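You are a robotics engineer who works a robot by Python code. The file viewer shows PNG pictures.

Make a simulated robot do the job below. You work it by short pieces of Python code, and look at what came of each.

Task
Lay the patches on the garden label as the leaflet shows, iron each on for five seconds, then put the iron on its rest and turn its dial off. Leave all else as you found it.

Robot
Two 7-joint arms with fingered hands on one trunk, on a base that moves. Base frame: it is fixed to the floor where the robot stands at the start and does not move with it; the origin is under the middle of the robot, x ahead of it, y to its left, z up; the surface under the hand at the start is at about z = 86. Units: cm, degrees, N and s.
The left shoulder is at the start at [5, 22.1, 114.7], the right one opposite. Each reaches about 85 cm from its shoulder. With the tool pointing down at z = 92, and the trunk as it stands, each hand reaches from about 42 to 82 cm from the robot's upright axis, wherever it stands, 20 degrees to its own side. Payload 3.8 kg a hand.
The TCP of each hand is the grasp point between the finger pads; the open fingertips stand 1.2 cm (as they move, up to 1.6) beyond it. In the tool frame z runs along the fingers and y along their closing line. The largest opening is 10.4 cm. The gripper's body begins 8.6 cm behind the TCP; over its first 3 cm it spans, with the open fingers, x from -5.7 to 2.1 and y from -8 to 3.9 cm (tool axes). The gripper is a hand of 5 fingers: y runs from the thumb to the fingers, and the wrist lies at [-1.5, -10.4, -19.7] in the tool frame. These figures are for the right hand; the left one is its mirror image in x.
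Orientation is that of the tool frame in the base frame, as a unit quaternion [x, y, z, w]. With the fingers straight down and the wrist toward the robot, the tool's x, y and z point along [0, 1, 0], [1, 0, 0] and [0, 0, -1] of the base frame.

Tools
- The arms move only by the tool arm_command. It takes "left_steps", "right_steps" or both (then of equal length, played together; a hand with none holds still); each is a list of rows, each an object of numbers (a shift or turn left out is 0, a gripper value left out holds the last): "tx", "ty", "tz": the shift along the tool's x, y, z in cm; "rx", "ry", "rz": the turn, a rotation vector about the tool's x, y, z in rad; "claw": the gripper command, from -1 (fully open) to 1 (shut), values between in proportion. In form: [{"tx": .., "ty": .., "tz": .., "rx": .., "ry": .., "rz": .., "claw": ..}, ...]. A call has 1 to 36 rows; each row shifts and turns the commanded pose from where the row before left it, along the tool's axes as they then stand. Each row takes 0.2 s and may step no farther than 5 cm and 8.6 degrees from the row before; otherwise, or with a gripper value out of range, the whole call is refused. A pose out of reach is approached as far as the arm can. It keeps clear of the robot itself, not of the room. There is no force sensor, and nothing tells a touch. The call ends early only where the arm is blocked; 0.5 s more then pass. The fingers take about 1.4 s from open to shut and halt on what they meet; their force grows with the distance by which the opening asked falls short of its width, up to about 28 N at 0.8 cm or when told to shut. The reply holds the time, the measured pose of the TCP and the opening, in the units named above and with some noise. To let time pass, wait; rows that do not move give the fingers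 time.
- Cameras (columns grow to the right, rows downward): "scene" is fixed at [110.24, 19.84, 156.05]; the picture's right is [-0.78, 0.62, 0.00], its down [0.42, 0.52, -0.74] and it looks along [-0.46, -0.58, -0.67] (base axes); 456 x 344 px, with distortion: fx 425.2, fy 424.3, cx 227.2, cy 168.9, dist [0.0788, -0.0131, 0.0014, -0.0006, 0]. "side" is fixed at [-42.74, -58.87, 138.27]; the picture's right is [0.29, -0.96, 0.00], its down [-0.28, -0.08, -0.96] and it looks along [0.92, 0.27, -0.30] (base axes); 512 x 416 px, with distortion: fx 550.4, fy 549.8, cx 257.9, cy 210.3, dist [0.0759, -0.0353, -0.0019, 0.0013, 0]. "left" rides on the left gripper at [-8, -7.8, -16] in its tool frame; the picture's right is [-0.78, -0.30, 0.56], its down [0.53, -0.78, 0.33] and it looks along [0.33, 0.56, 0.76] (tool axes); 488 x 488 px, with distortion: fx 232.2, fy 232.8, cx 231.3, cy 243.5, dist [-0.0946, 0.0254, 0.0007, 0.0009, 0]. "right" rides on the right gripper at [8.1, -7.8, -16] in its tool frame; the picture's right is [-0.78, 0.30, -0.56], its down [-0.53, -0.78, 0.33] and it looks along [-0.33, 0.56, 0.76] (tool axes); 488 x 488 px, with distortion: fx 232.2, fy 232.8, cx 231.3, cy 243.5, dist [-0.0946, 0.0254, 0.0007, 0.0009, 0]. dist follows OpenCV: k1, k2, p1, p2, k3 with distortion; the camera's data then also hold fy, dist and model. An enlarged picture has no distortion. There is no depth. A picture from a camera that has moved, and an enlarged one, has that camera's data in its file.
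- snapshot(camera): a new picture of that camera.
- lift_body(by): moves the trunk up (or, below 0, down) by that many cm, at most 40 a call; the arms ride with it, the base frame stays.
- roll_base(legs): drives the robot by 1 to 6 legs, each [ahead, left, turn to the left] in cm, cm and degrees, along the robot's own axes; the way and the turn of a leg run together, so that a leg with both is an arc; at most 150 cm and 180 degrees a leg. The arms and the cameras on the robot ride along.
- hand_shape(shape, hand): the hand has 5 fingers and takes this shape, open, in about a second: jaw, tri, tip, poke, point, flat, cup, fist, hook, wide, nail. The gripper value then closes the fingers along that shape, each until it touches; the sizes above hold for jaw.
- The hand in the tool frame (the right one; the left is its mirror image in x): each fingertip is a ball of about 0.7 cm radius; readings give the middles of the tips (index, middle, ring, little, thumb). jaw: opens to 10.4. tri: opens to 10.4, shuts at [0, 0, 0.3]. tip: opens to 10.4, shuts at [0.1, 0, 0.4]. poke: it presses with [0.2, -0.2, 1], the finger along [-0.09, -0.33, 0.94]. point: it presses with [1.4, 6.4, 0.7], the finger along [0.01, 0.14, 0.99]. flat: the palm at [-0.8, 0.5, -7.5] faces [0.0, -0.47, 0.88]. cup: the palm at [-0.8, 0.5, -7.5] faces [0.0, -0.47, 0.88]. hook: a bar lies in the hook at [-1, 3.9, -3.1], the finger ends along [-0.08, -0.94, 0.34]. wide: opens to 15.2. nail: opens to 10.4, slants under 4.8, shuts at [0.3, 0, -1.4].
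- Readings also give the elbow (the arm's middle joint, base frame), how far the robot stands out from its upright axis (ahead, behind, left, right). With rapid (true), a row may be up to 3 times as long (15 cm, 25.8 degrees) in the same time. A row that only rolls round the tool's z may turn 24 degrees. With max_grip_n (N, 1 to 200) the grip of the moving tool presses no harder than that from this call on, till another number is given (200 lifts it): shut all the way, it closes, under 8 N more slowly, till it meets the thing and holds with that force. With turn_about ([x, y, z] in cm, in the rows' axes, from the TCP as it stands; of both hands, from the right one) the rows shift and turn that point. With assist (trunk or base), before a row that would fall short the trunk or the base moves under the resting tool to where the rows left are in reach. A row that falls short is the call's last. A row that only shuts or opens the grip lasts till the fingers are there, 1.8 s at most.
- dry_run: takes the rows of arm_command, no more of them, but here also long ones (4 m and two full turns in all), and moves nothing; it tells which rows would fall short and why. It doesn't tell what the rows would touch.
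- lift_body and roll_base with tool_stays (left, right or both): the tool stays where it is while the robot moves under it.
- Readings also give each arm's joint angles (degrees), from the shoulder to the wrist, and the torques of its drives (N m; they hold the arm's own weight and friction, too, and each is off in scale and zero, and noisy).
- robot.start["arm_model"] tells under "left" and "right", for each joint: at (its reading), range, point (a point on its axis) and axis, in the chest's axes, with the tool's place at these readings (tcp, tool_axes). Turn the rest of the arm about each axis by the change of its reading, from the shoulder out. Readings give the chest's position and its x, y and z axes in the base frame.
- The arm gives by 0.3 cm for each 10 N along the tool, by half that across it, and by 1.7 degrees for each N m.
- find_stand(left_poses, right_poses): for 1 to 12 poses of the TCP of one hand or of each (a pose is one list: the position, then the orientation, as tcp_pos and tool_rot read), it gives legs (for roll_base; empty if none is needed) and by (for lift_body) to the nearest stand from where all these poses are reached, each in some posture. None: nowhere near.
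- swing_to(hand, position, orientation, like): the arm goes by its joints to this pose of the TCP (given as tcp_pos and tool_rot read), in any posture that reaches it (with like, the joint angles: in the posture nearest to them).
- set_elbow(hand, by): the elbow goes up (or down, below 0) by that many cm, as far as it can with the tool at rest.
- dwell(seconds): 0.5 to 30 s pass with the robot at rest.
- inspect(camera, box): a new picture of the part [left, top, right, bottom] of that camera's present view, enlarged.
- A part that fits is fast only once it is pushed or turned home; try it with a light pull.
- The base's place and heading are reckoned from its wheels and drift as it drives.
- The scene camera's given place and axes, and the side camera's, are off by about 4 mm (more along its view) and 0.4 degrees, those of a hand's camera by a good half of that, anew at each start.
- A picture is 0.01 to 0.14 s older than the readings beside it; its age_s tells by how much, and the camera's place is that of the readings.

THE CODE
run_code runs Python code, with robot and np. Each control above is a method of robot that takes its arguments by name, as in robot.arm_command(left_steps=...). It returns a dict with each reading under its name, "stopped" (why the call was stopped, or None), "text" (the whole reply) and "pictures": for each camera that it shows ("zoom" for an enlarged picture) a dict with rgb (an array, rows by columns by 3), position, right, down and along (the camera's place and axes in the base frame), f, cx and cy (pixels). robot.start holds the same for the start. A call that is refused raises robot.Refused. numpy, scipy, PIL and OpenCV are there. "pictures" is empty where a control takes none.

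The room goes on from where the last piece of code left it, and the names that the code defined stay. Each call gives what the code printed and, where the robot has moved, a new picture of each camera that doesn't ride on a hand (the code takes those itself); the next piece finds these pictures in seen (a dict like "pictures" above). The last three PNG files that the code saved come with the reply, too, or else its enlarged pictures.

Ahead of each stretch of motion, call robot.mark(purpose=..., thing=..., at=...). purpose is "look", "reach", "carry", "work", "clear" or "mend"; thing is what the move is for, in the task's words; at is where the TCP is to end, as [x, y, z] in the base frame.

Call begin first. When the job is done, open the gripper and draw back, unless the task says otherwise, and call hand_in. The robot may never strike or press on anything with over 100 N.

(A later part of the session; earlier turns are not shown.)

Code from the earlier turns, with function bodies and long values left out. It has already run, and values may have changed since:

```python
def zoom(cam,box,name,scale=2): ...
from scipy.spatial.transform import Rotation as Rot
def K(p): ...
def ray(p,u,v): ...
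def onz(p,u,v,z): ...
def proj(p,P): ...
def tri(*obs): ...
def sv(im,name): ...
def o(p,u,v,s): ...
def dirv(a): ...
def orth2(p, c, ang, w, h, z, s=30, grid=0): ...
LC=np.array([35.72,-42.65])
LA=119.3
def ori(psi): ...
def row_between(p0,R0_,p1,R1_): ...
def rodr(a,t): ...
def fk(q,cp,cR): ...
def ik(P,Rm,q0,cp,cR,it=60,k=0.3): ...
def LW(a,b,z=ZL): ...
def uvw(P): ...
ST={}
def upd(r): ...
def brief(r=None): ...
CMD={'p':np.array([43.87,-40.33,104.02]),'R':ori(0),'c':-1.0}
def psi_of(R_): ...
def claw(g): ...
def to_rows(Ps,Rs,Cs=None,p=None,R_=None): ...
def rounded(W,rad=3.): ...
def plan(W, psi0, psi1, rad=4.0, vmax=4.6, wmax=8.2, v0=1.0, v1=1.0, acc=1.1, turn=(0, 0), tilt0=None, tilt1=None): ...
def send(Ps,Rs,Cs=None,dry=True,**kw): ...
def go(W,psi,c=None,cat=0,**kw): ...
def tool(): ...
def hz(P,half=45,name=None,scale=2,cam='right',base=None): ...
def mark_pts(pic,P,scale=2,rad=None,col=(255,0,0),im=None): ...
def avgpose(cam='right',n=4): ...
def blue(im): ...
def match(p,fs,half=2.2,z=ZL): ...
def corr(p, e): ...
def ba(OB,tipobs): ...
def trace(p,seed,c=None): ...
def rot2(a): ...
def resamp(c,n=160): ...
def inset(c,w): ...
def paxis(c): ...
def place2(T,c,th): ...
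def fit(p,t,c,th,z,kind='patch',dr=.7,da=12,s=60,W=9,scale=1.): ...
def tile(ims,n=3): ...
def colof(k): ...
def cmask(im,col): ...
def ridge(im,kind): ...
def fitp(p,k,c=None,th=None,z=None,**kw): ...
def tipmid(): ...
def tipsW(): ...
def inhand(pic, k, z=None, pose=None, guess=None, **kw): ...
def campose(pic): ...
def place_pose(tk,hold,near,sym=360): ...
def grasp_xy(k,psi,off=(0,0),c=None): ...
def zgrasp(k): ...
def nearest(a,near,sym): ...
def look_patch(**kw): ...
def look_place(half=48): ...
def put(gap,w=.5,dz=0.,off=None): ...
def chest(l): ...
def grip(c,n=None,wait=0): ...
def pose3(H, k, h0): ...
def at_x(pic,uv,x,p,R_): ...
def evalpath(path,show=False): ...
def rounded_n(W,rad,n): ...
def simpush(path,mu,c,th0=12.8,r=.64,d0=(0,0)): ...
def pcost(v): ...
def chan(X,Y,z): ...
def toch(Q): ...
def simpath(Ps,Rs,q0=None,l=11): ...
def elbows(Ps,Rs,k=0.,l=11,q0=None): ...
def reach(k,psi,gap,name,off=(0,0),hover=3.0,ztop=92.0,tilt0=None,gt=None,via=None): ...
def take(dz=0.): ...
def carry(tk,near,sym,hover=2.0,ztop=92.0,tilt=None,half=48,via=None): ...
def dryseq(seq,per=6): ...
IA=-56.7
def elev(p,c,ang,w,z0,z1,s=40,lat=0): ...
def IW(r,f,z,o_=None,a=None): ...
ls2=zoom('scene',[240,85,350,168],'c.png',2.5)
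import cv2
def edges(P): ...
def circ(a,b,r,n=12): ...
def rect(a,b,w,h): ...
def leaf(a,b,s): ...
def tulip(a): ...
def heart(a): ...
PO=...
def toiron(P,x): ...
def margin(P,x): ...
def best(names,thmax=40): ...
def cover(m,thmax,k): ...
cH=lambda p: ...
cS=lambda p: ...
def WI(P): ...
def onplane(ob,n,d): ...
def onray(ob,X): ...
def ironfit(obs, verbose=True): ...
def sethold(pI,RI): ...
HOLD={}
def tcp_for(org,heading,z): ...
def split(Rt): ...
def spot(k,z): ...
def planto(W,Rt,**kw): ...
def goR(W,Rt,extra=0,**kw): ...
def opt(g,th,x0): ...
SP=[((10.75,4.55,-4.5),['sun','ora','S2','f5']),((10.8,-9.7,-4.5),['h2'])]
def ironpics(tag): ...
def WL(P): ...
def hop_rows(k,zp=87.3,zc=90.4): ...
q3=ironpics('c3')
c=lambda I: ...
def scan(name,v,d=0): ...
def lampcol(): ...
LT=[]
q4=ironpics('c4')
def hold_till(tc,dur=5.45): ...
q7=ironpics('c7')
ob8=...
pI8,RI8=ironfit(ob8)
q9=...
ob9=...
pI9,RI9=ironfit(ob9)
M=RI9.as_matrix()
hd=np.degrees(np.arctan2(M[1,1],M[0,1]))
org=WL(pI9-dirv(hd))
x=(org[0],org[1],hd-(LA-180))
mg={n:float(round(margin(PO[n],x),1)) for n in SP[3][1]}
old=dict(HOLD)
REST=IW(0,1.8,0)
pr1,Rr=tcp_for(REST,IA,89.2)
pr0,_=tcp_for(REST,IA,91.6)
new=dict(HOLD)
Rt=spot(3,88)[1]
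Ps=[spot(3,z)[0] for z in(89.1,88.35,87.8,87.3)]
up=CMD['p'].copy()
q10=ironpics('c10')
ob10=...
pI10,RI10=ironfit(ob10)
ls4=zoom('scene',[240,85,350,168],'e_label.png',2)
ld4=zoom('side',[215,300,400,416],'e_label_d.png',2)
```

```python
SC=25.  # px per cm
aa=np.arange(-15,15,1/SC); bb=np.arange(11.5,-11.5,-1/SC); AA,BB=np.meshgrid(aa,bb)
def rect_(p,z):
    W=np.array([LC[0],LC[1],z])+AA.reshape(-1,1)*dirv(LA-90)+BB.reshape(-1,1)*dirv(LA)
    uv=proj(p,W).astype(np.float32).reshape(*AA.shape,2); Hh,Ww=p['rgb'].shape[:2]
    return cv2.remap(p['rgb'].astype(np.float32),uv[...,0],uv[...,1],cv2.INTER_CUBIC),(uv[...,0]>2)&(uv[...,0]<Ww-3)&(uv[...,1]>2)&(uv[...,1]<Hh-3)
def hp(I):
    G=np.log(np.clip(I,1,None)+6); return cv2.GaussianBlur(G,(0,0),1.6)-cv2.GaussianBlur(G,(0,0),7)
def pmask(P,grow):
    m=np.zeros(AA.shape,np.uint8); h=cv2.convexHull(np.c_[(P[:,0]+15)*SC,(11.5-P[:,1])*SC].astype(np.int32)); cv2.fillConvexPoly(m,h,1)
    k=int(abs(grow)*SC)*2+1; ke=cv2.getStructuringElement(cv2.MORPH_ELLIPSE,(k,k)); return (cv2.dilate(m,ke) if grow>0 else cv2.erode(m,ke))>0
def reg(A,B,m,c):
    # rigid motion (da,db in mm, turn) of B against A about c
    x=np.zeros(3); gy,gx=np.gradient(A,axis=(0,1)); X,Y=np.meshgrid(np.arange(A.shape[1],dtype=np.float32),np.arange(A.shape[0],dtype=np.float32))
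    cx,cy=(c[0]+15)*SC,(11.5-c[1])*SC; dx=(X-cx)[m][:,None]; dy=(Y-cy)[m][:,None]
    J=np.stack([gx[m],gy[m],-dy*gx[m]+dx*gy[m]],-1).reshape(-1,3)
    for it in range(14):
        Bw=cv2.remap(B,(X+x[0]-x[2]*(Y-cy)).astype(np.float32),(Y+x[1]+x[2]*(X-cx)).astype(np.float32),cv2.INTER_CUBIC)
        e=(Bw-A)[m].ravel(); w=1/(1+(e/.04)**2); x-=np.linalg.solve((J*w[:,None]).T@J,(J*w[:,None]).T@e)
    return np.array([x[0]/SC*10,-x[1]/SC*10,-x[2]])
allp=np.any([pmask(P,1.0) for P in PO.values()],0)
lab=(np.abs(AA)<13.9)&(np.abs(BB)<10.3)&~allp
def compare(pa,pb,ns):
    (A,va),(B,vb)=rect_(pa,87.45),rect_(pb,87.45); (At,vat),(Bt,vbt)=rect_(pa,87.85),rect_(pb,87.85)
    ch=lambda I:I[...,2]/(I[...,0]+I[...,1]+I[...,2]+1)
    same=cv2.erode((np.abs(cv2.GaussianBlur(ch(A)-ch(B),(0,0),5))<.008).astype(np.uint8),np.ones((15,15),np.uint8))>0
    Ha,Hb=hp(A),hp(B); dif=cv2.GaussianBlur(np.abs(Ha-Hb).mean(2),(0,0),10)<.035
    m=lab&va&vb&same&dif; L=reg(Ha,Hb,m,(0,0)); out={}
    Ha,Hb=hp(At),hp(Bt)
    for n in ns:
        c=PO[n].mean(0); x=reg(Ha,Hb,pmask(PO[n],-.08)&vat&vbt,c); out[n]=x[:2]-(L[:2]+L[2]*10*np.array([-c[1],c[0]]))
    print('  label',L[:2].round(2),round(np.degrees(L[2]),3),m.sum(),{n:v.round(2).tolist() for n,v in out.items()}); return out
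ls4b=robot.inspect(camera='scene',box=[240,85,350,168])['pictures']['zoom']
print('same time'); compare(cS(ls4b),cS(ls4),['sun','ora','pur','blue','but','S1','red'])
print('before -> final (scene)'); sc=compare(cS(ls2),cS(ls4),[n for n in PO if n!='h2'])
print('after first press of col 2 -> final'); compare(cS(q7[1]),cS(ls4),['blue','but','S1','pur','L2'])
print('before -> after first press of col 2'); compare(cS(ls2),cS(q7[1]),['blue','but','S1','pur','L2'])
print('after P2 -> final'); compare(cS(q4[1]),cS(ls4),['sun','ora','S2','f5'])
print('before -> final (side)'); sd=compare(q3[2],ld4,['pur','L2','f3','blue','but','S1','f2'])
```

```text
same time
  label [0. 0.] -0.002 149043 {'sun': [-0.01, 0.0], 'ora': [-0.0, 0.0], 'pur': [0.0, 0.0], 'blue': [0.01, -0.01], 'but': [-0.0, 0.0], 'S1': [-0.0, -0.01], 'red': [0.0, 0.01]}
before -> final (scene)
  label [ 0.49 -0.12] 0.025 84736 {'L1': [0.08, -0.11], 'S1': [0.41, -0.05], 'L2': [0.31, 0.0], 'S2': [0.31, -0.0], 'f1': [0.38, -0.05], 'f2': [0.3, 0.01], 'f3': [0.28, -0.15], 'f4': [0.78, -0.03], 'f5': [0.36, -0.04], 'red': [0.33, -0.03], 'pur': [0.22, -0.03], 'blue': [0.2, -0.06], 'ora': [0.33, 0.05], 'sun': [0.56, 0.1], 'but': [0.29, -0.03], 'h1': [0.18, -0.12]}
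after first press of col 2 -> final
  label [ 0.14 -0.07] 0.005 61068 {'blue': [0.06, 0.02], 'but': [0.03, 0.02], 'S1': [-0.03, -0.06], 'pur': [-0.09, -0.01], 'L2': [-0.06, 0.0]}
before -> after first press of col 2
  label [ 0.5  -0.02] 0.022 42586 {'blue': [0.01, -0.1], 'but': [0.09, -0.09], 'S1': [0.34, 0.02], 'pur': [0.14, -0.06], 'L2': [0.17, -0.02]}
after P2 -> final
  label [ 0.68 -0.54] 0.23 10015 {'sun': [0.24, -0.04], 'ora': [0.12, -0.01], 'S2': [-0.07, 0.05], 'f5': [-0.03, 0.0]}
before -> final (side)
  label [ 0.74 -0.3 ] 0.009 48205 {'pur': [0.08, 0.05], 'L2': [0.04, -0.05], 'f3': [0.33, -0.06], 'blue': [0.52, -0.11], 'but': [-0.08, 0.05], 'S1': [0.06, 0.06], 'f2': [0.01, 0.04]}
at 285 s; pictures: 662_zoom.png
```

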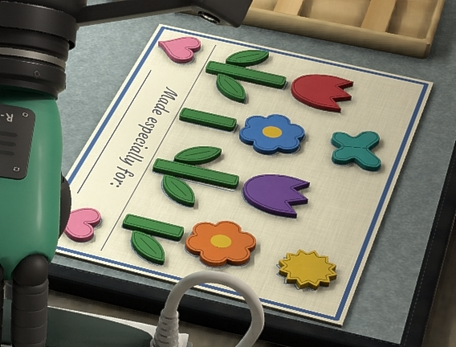

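```python
sethold(pI10,RI10)
zs_=(88.3,87.4,86.8,86.4); pe,Re=tcp_for(REST,-55.5,86.4); psi,t=split(Re); print(psi,np.degrees(t),pe)
R0_=CMD['R']; dv=(R0_.inv()*Re).as_rotvec(); Rs=[R0_*Rot.from_rotvec(dv*f_) for f_ in(.45,.85,1,1)]
Ps=[np.r_[REST[:2],z]+dirv(-55.5)*1.0-R_.apply(HOLD['p']) for z,R_ in zip(zs_,Rs)]
robot.mark(purpose='carry',thing='iron to its rest',at=[float(x) for x in pe])
r=send(Ps,Rs); CMD['psi']=psi; CMD['t']=t; brief(); print(ST['right_joint torques'])
assert ST['right_joint torques'][0]<20.3
robot.mark(purpose='clear',thing='iron',at=[float(x) for x in pe+[0,0,7]])
r=grip(-1); brief(); print(ST['right_fingertips'])
q11=ironpics('c11')
```

```text
37.18759318788622 [-6.12518685  2.89993571  0.        ] [ 66.53006342 -29.75355304  93.0266163 ]
t 286.6 stop None pos [66.54, -29.68, 93.06] psi 37.2 z [ 0.057  0.101 -0.993] gap 1.66 q [58.7, 28.5, -31.2, 39.8, 74.6, -60.8, -49.9] elb [25.46, -34.67, 114.1]
[20.57, 2.87, 4.65, 6.49, 1.07, 0.73, 0.12]
Traceback (most recent call last):
  File "code117", line 8, in <module>
    assert ST['right_joint torques'][0]<20.3
           ^^^^^^^^^^^^^^^^^^^^^^^^^^^^^^^^^
AssertionError
at 287 s; pictures: scene, side
```

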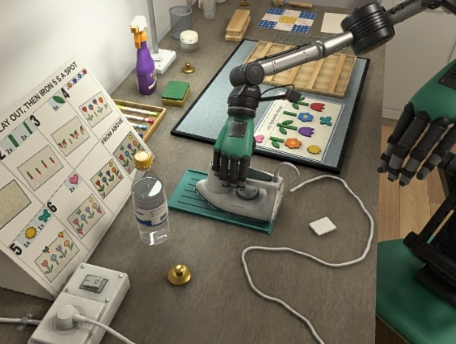

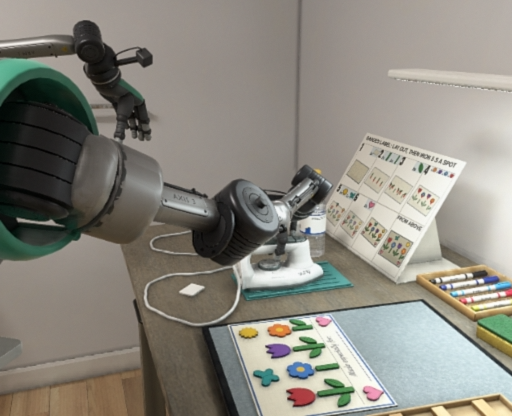

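```python
q11=ironpics('c11')
```

```text
at 287 s; pictures: c11h.png, c11s.png, c11d.png
```

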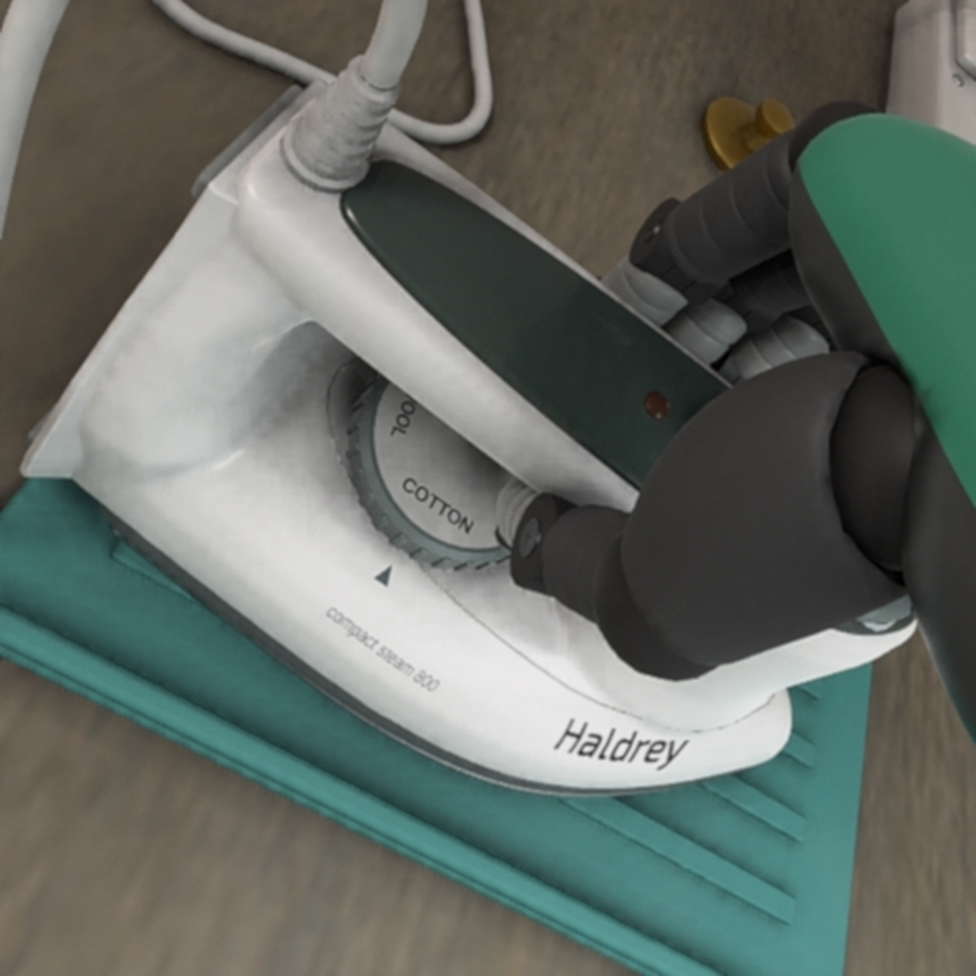

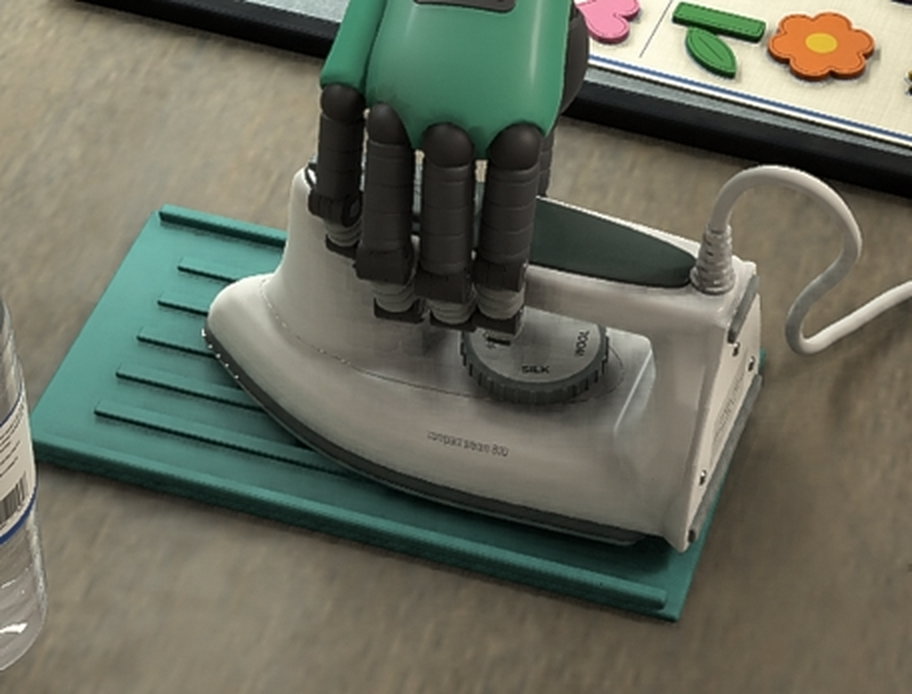

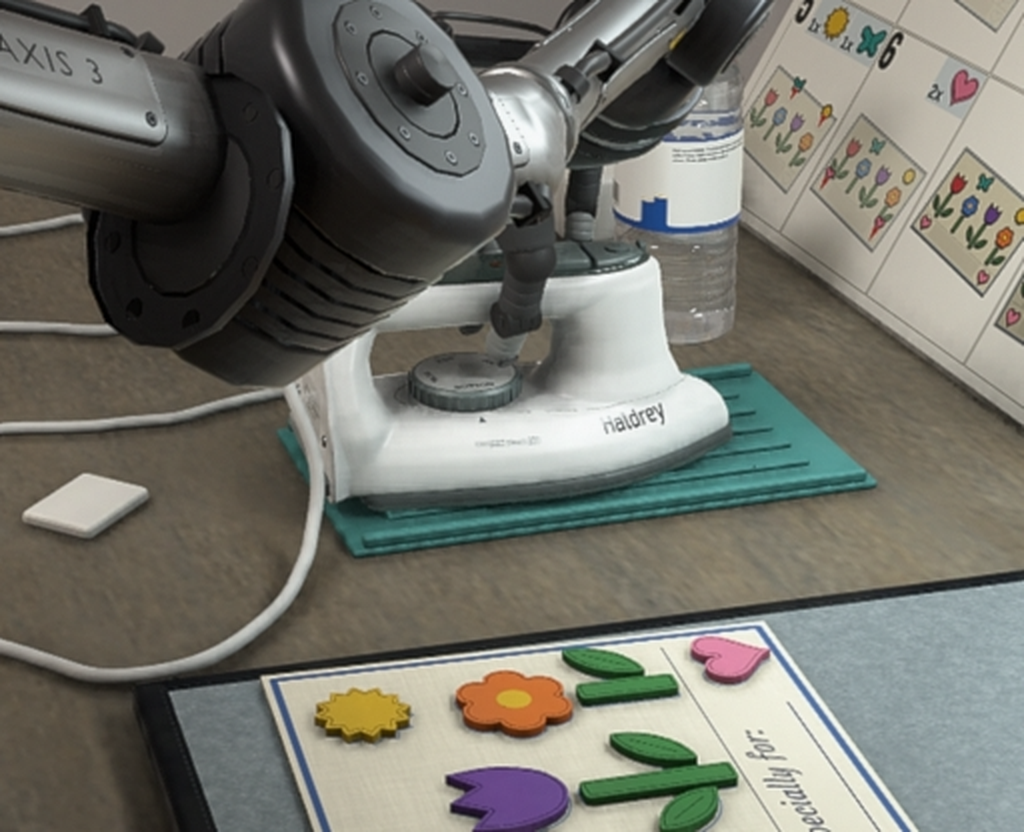

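```python
ob11=[('hand',cH(q11[0]),dict(arrow=(390,564),c=(328,610),z0=(439,688),H=(555,749),lamp=(656,404),C=(402,484),N=(473,527),hcR=(22,474))),
 ('side',q11[2],dict(arrow=(481,416),c=(476,443),z0=(541,440),H=(606,433),sR=(324,441),btn=(619,247))),
 ('scene',cS(q11[1]),dict(cl=(428,436),zl=(509,452),SILK=(535,369),WOOL=(583,342),sL=(703,477),sT=(736,348),sR=(751,365),hcL=(684,551),nose=(204,334)))]
pI11,RI11=ironfit(ob11); print(WI(pI11).round(2))
pL=np.array(ST['left_tcp_pos']); RL=Rot.from_quat(ST['left_tool_rot']); print(pL,ST['left_fingertips'])
Ld=hz([pL+RL.apply([0,-2,-5])],half=45,name='f_Ld.png',scale=2,cam='side')
Lsn=hz([pL+RL.apply([0,-3,-4])],half=60,name='f_Ls.png',scale=2,cam='scene')
Lh=zoom('left',[120,230,300,410],'f_Lh.png',2)
```

```text
sole pt [ 66.6  -30.03  86.49] heading -60.3 pitch(nose up) 0.2 roll(right up) 0.0 res [0.08 0.07 0.06 0.07 0.09 0.11 0.05 0.02 0.03 0.09 0.09 0.13 0.04 0.07
 0.07 0.05 0.05 0.03 0.06 0.25 0.11 0.06 0.11]
[ 0.09  2.88 86.49]
[ 6.0540e+01 -3.0000e-02  1.1746e+02] [[-0.53, 5.84, 0.28], [1.1, 5.97, 0.37], [2.8, 5.95, 0.02], [4.27, 5.66, -1.84], [0.03, -5.89, 0.15]]
at 287 s; pictures: f_Ld.png, f_Ls.png, f_Lh.png
```

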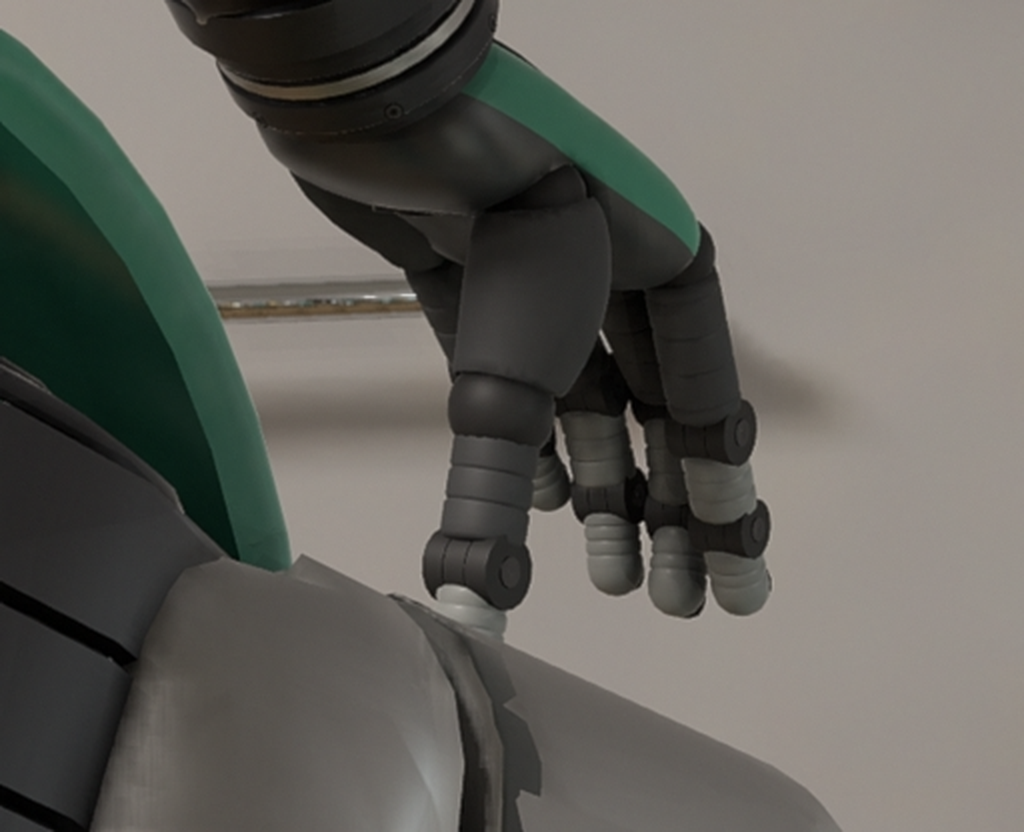

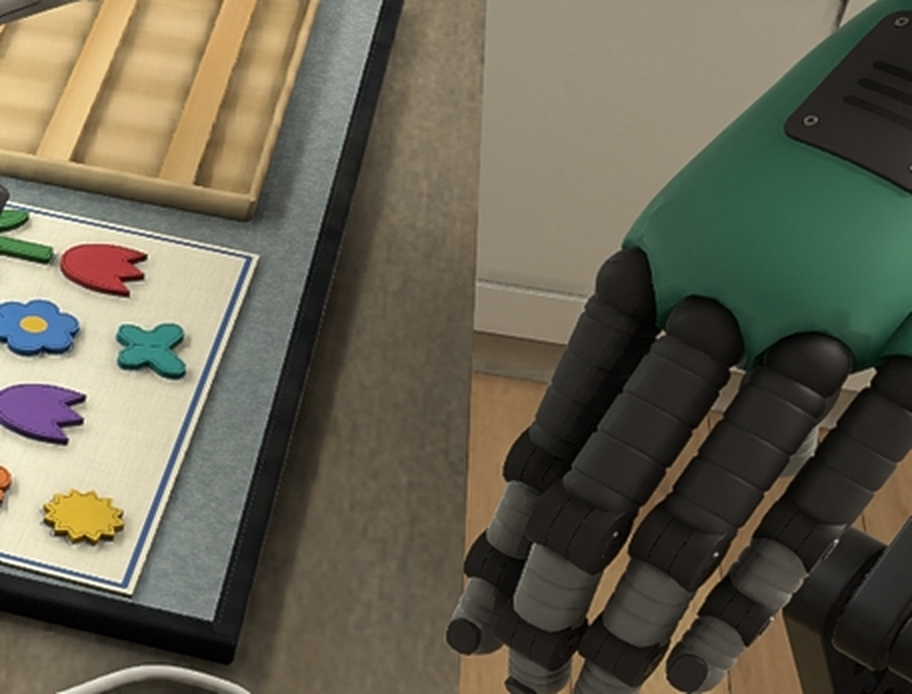

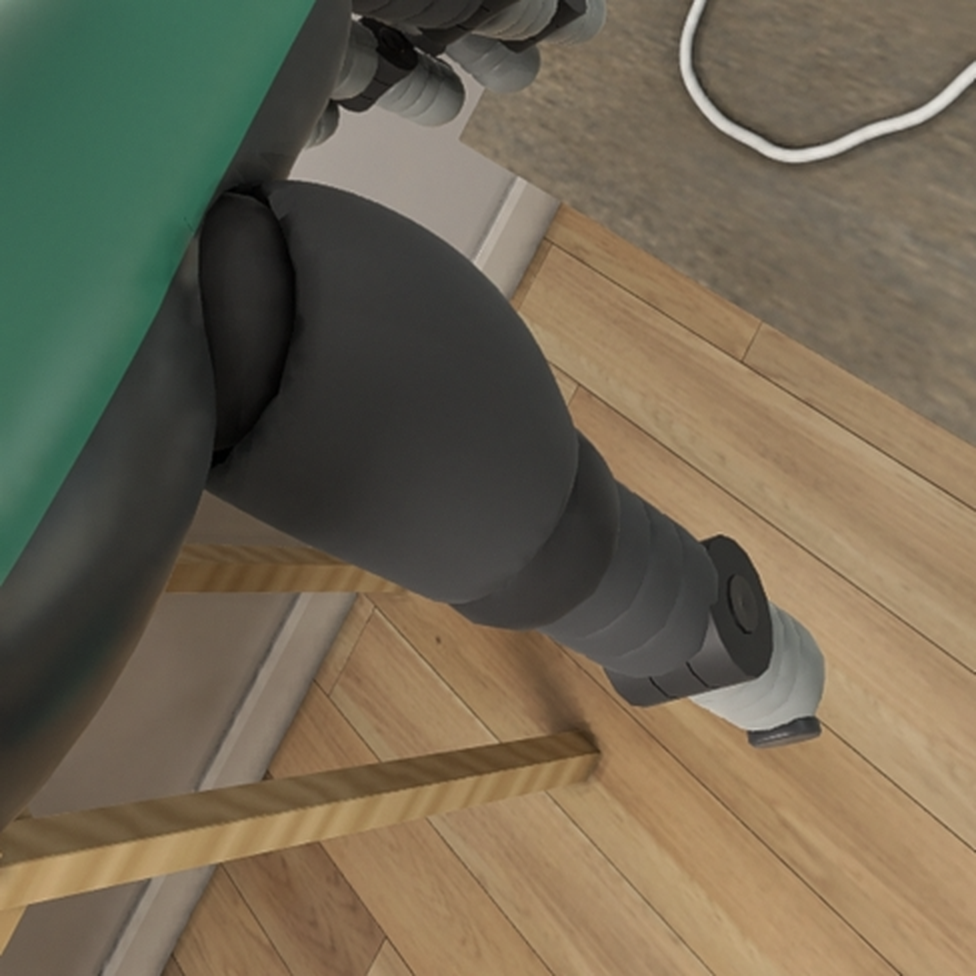

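```python
def TL(X): q=RL.inv().apply(X-pL); q[0]*=-1; return q
for n,a,b in(('IP pin',(742,603),(509,572)),('IP mid',(690,640),(476,568)),('MCP',(528,535),(500,405)),('thenar',(380,400),(535,290))):
    X,e=tri(o(Lh,*a,2),o(Ld,*b,2)); print(n,TL(X).round(2),e)
# rays of the hand camera alone, cut with planes x=const (right-hand tool frame)
for n,uv,xs in(('IP pin',(742,603),(1.0,1.3,1.6)),('IP mid',(690,640),(.1,.4,.7)),('MCP',(528,535),(.3,.6,.9)),('tip',(775,690),(0.,)),('nail',(785,735),(0.,))):
    print(n,[TL(onplane(o(Lh,*uv,2),RL.apply([-1,0,0]),RL.apply([-1,0,0])@pL+x)).round(2) for x in xs])
print('px per cm side',2*K(Ld)[0][0,0]/np.linalg.norm(pL-Ld['position']))
sv(mark_pts(Lh,[pL+RL.apply(ST['left_fingertips'][4])],rad=.7),'f_tip.png')
```

```text
IP pin [ 1.29 -5.3  -2.2 ] [0.09, 0.09]
IP mid [ 0.54 -5.43 -2.29] [0.12, 0.12]
MCP [ 0.93 -4.49 -5.68] [0.05, 0.05]
thenar [ 1.41 -3.53 -8.06] [0.06, 0.06]
IP pin [array([ 1.  , -5.26, -1.79]), array([ 1.3 , -5.37, -2.39]), array([ 1.6 , -5.48, -3.  ])]
IP mid [array([ 0.1 , -5.37, -1.72]), array([ 0.4 , -5.47, -2.26]), array([ 0.7 , -5.56, -2.8 ])]
MCP [array([ 0.3 , -4.23, -4.85]), array([ 0.6 , -4.37, -5.28]), array([ 0.9 , -4.51, -5.72])]
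tip [array([-0.  , -6.05,  0.29])]
nail [array([-0.  , -6.6 ,  0.12])]
px per cm side 42.397240921087125
at 287 s; pictures: f_tip.png
```

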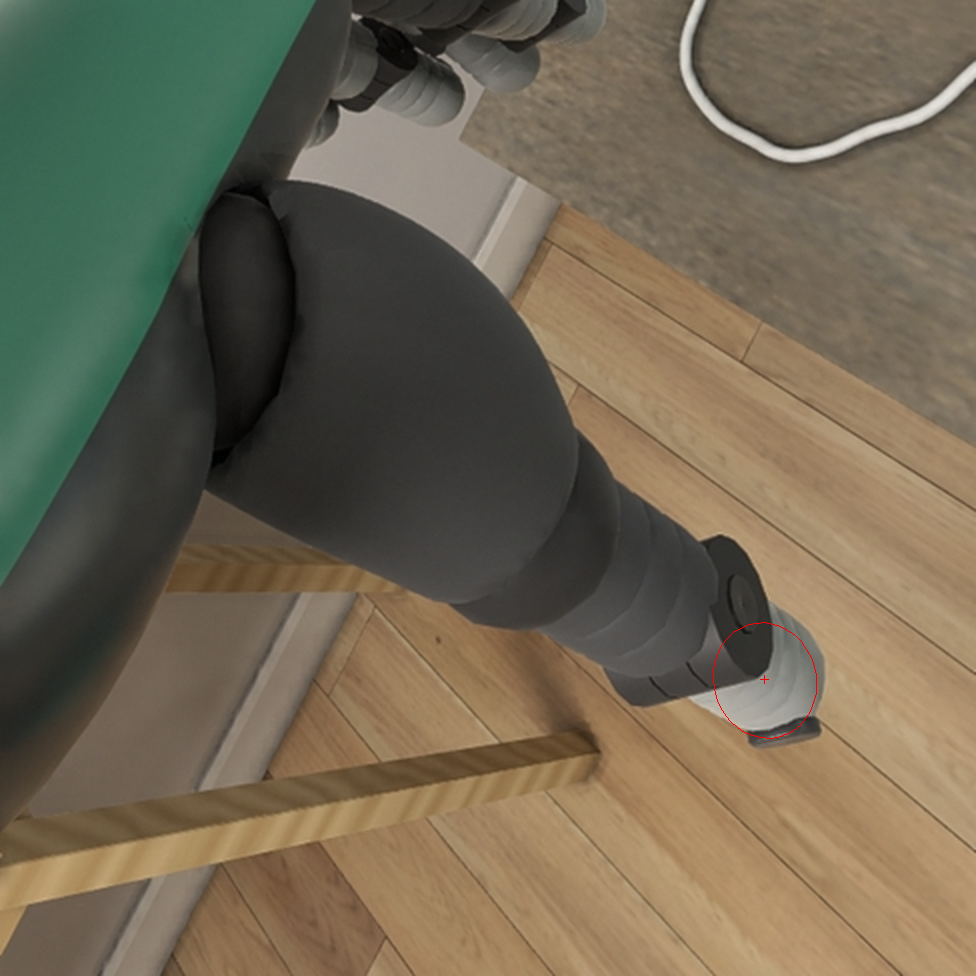

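```python
I_,_v=rect_(cS(ls4),87.85); I_=np.clip(I_,0,255).astype(np.uint8)
x0,x1,y0,y1=int((6+15)*SC),int(30*SC),int((11.5-5.5)*SC),int((11.5+3.5)*SC)
im=cv2.resize(I_[y0:y1,x0:x1],None,fx=4,fy=4,interpolation=cv2.INTER_CUBIC)
for a_ in range(6,15): cv2.line(im,(int((a_-6)*100),0),(int((a_-6)*100),899),(0,255,255),1); cv2.putText(im,str(a_),(int((a_-6)*100)+2,14),0,.5,(0,0,0),1)
for b_ in range(-3,6): cv2.line(im,(0,int((5.5-b_)*100)),(899,int((5.5-b_)*100)),(0,255,255),1); cv2.putText(im,str(b_),(2,int((5.5-b_)*100)-2),0,.5,(0,0,0),1)
sv(im,'g_ora.png')
# clearance of the open thumb from the handle, in the iron's frame (r,f,z)
TH=np.array([0,-5.92,.2]); chain=[(TH,.72),(np.array([.25,-5.65,-1.1]),.78),(np.array([.45,-5.43,-2.3]),1.0),(np.array([.7,-5,-4]),1.0),(np.array([.9,-4.5,-5.7]),1.25),(np.array([1.2,-3.5,-8.1]),1.9)]
def sd_box(p,c,h,rr): q=np.abs(p-c)-(h-rr); return np.linalg.norm(np.maximum(q,0))+min(q.max(),0)-rr
def clear(phi,T,beta,rr=.5):
    Rr=2.6+.55*np.cos(beta); X=np.array([Rr*np.cos(phi),-.5+Rr*np.sin(phi),91.05+.55*np.sin(beta)]); out=[]
    for (A,ra),(B,rb) in zip(chain[:-1],chain[1:]):
        for s in np.linspace(0,1,6):
            d=A+(B-A)*s-TH; up=-d[2]; inw=d[1]
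            p=X+np.array([-(inw*np.cos(T)-up*np.sin(T)),-d[0],inw*np.sin(T)+up*np.cos(T)]); rad=ra+(rb-ra)*s
            out.append((sd_box(p,np.array([0,0,94.65]),np.array([2,8,1.25]),rr)-rad,sd_box(p,np.array([0,6,92]),np.array([2.3,2.7,5]),1.5)-rad,sd_box(p,np.array([0,-6,91]),np.array([3.2,1.5,4]),.5)-rad))
    return np.min(out,0).round(2)
for T in(40,48,55):
    for be in(25,40):
        print(T,be,[(ph,clear(np.radians(ph),np.radians(T),np.radians(be)).tolist()) for ph in(-52,-45,45,55)])
```

```text
40 25 [(-52, [0.18, 5.6, 0.17]), (-45, [0.44, 5.4, 0.49]), (45, [0.44, 1.19, 4.69]), (55, [0.06, 0.71, 4.92])]
40 40 [(-52, [0.09, 5.53, 0.21]), (-45, [0.36, 5.34, 0.53]), (45, [0.36, 1.21, 4.63]), (55, [-0.03, 0.76, 4.88])]
48 25 [(-52, [0.49, 5.6, 0.27]), (-45, [0.74, 5.4, 0.62]), (45, [0.74, 1.19, 4.8]), (55, [0.37, 0.71, 5.01])]
48 40 [(-52, [0.39, 5.53, 0.31]), (-45, [0.64, 5.34, 0.64]), (45, [0.64, 1.21, 4.73]), (55, [0.28, 0.76, 4.96])]
55 25 [(-52, [0.74, 5.6, 0.38]), (-45, [0.97, 5.4, 0.73]), (45, [0.97, 1.19, 4.87]), (55, [0.63, 0.71, 5.12])]
55 40 [(-52, [0.63, 5.53, 0.41]), (-45, [0.86, 5.34, 0.75]), (45, [0.86, 1.21, 4.8]), (55, [0.53, 0.76, 5.05])]
at 287 s; pictures: g_ora.png
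```

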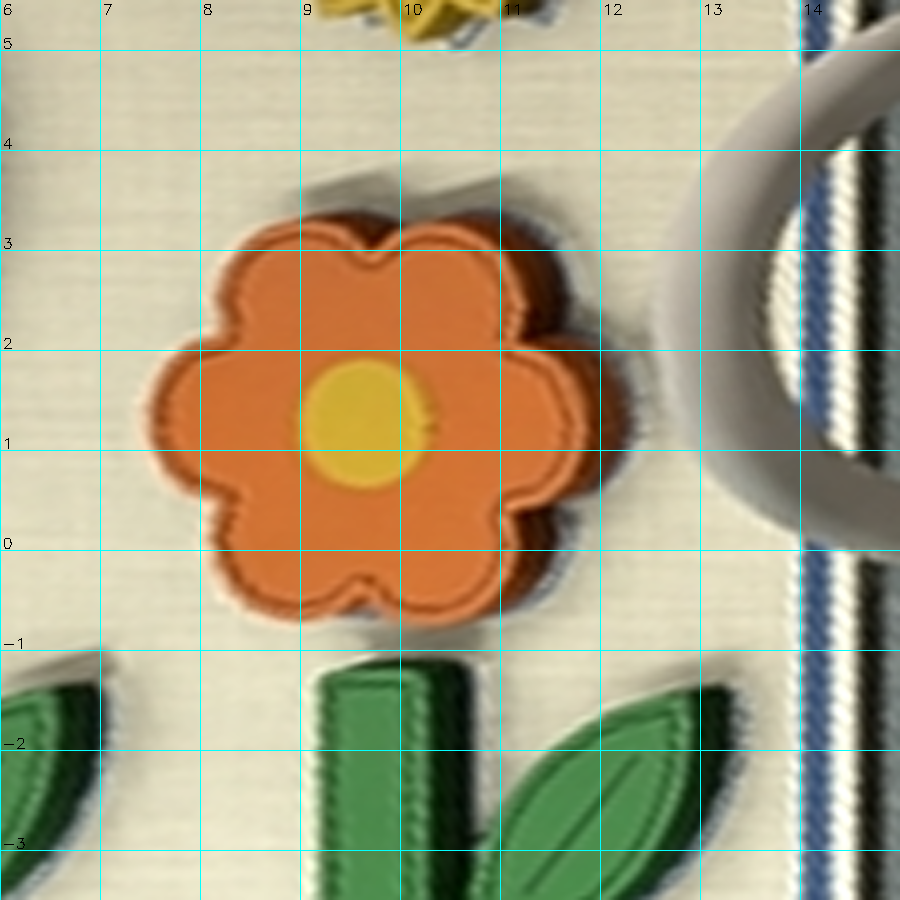

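```python
robot.mark(purpose='clear',thing='iron',at=[float(x) for x in CMD['p']+[0,0,6]])
r=grip(-1); brief(); print(ST['right_fingertips'])
def thumb_rows(W,psi,T,**kw):
    # path of the thumb's tip; T = lean of the hand toward the thumb's side (deg)
    X0=CMD['p']+CMD['R'].apply(TH); t=np.array([-np.radians(T),0,0])
    Xs,Rs=plan([X0]+list(W),CMD['psi'],psi,tilt0=CMD['t'],tilt1=t,**kw)
    return [X-R_.apply(TH) for X,R_ in zip(Xs,Rs)],Rs,t
def goT(W,psi,T,**kw):
    Ps,Rs,t=thumb_rows(W,psi,T,**kw); r=send(Ps,Rs); CMD['psi']=psi; CMD['t']=t; return r
X0=CMD['p']+CMD['R'].apply(TH); print(WI(X0).round(2))
XA=LW(13.15,1.25,88.3)
W=[X0+[0,0,6.3], X0+[0,0,5.6]+(XA-X0)*[.55,.55,0], XA+[0,0,2.2], XA]
Ps,Rs,t=thumb_rows(W,29.3,15,rad=2.5,v0=1.0,v1=.4,vmax=3.2,acc=.6,turn=(0,6))
fing=np.array([[0.6,5.9,.3],[-1.1,5.9,.4],[-2.8,6,0],[-4.3,5.7,-1.9]])
for P,R_ in zip(Ps,Rs): print(WI(P+R_.apply(TH)).round(1),WI(P+R_.apply(fing[0])).round(1),WI(P+R_.apply(fing[2])).round(1))
```

```text
t 291.7 stop None pos [66.43, -29.64, 93.0] psi 37.3 z [ 0.05   0.1   -0.994] gap 9.61 q [58.9, 28.3, -31.2, 39.3, 74.6, -60.9, -50.1] elb [25.47, -34.61, 114.09]
[[0.6, 5.89, 0.33], [-1.1, 5.91, 0.47], [-2.78, 5.98, -0.01], [-4.3, 5.76, -2.0], [-0.03, -5.88, 0.23]]
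[ 5.85  2.98 92.2 ]
[ 5.9  3.  93.4] [-5.8  1.7 94.7] [-6.1  5.1 94.9]
[ 5.9  3.  95.1] [-5.8  1.9 96.6] [-6.1  5.3 96.8]
[ 6.1  2.9 97.4] [-5.6  1.9 99. ] [-5.7  5.3 99.2]
[ 8.3  1.8 98.3] [ -3.3   1.1 100.2] [ -3.4   4.5 100.4]
[11.   0.4 98. ] [ -0.6  -0.  100.2] [ -0.6   3.4 100.5]
[13.6 -0.9 97.2] [ 2.  -1.1 99.7] [ 2.1  2.3 99.9]
[15.6 -1.9 95.2] [ 4.1 -1.9 98. ] [ 4.2  1.5 98.3]
[17.3 -2.7 93.2] [ 5.9 -2.5 96.2] [ 6.1  0.9 96.5]
[18.7 -3.4 91.6] [ 7.2 -3.2 94.5] [ 7.4  0.2 94.8]
[19.4 -3.8 90.1] [ 8.  -3.6 93.1] [ 8.2 -0.2 93.4]
[19.6 -3.9 88.9] [ 8.2 -3.7 91.9] [ 8.4 -0.3 92.2]
[19.6 -3.9 88.3] [ 8.2 -3.7 91.3] [ 8.4 -0.3 91.6]
at 292 s; pictures: scene, side
```

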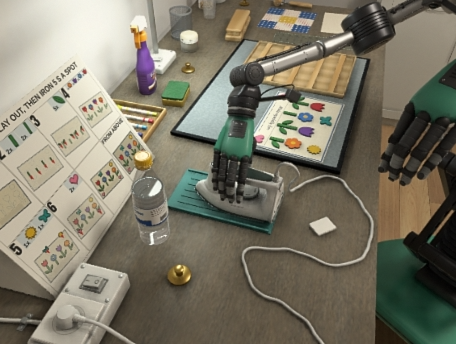

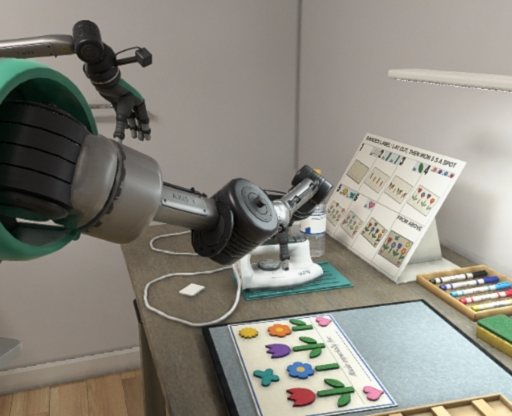

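```python
cs=[(718,200),(745,175),(800,177),(845,215),(853,255),(815,290),(795,325),(810,350),(860,320),(905,292)]
cd=np.array([(293,392),(308,430),(319,480),(315,530),(295,590),(250,635),(190,665),(120,678),(60,665),(0,645)],float)
cdi=np.vstack([np.linspace(a,b,12) for a,b in zip(cd[:-1],cd[1:])])
for u,v in cs:
    e=[(sum(tri(o(cS(q11[1]),u,v,2),o(q11[2],*w,2))[1]),i) for i,w in enumerate(cdi)]; k=min(e)[1]
    print((u,v),WI(tri(o(cS(q11[1]),u,v,2),o(q11[2],*cdi[k],2))[0]).round(1),round(min(e)[0],2))
q12=ironpics('c12')
```

```text
(718, 200) [ 6.  -5.3 92.8] 3.94
(745, 175) [ 7.4 -5.7 93. ] 3.54
(800, 177) [ 8.  -6.8 93.3] 1.82
(845, 215) [ 9.4 -7.6 91.1] 0.02
(853, 255) [ 9.9 -8.  88.8] 0.02
(815, 290) [ 7.4 -7.1 89. ] 0.02
(795, 325) [ 5.9 -6.7 88.5] 0.02
(810, 350) [ 6.7 -7.3 86.7] 0.06
(860, 320) [ 9.3 -8.7 86.2] 0.08
(905, 292) [ 11.1 -10.1  86.4] 0.08
at 296 s; pictures: c12h.png, c12s.png, c12d.png
```

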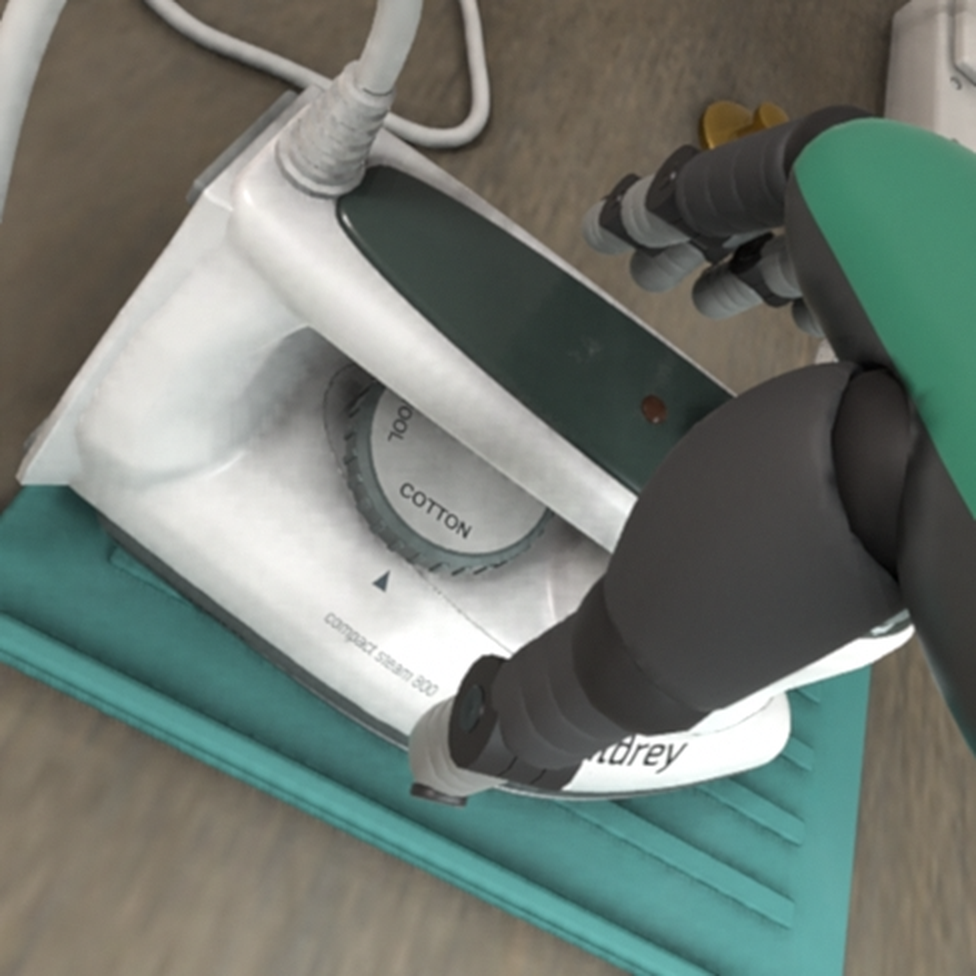

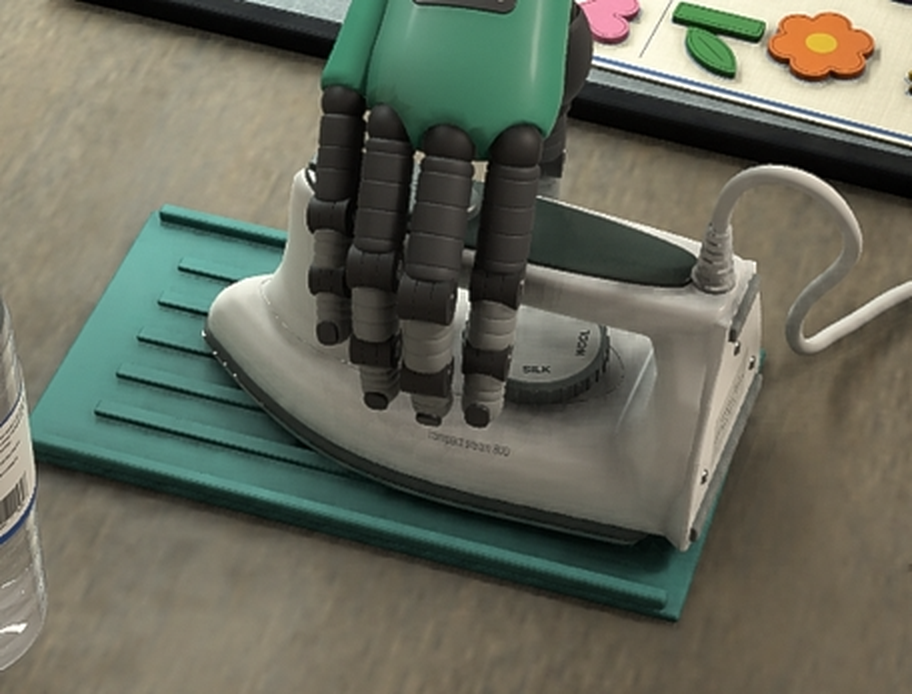

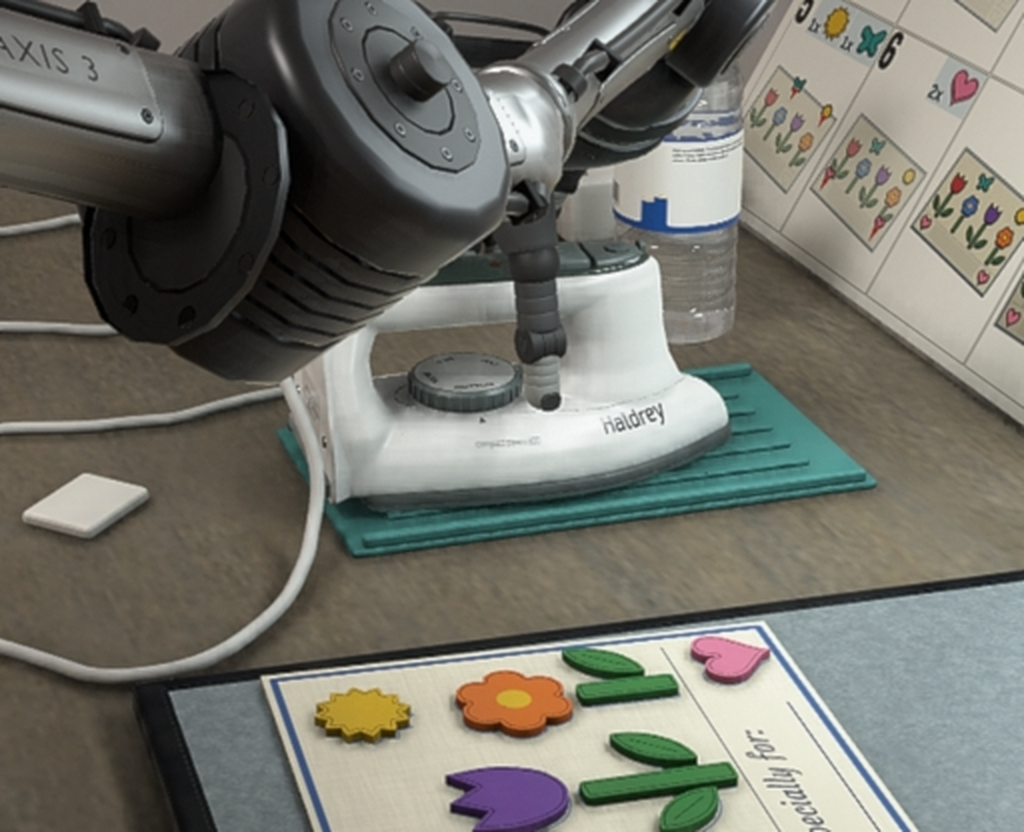

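```python
robot.mark(purpose='look',thing='orange flower patch: try lightly whether it is ironed on',at=[float(x) for x in Ps[-1]])
r=send(Ps,Rs); CMD['psi']=29.3; CMD['t']=t; brief(); print(tipsW().round(2),XA.round(2))
hb=robot.snapshot(camera='right')['pictures']['right']
T0=hz([LW(10.8,1.25,87.8)],half=55,name='h_t0.png',scale=2,base=hb)
T0d=zoom('side',[225,305,345,385],'h_t0d.png',2)
T0s=zoom('scene',[240,85,350,168],'h_t0s.png',2)
pc_,Rc_=campose(T0); print('thumb by camera pose',WL(pc_+Rc_.apply(TH)).round(2),(pc_+Rc_.apply(TH))[2].round(2))
```

```text
t 300.0 stop None pos [51.61, -32.37, 90.1] psi 29.3 z [ 0.224  0.124 -0.967] gap 9.61 q [9.4, 58.7, -17.7, 96.0, 78.4, -36.0, -26.1] elb [6.86, -46.43, 110.78]
[[ 56.35 -29.02  91.29]
 [ 46.59 -35.2   88.45]] [ 46.58 -35.12  88.3 ]
thumb by camera pose [13.25  1.36] 88.39
at 302 s; pictures: scene, side, h_t0.png, h_t0d.png, h_t0s.png
```

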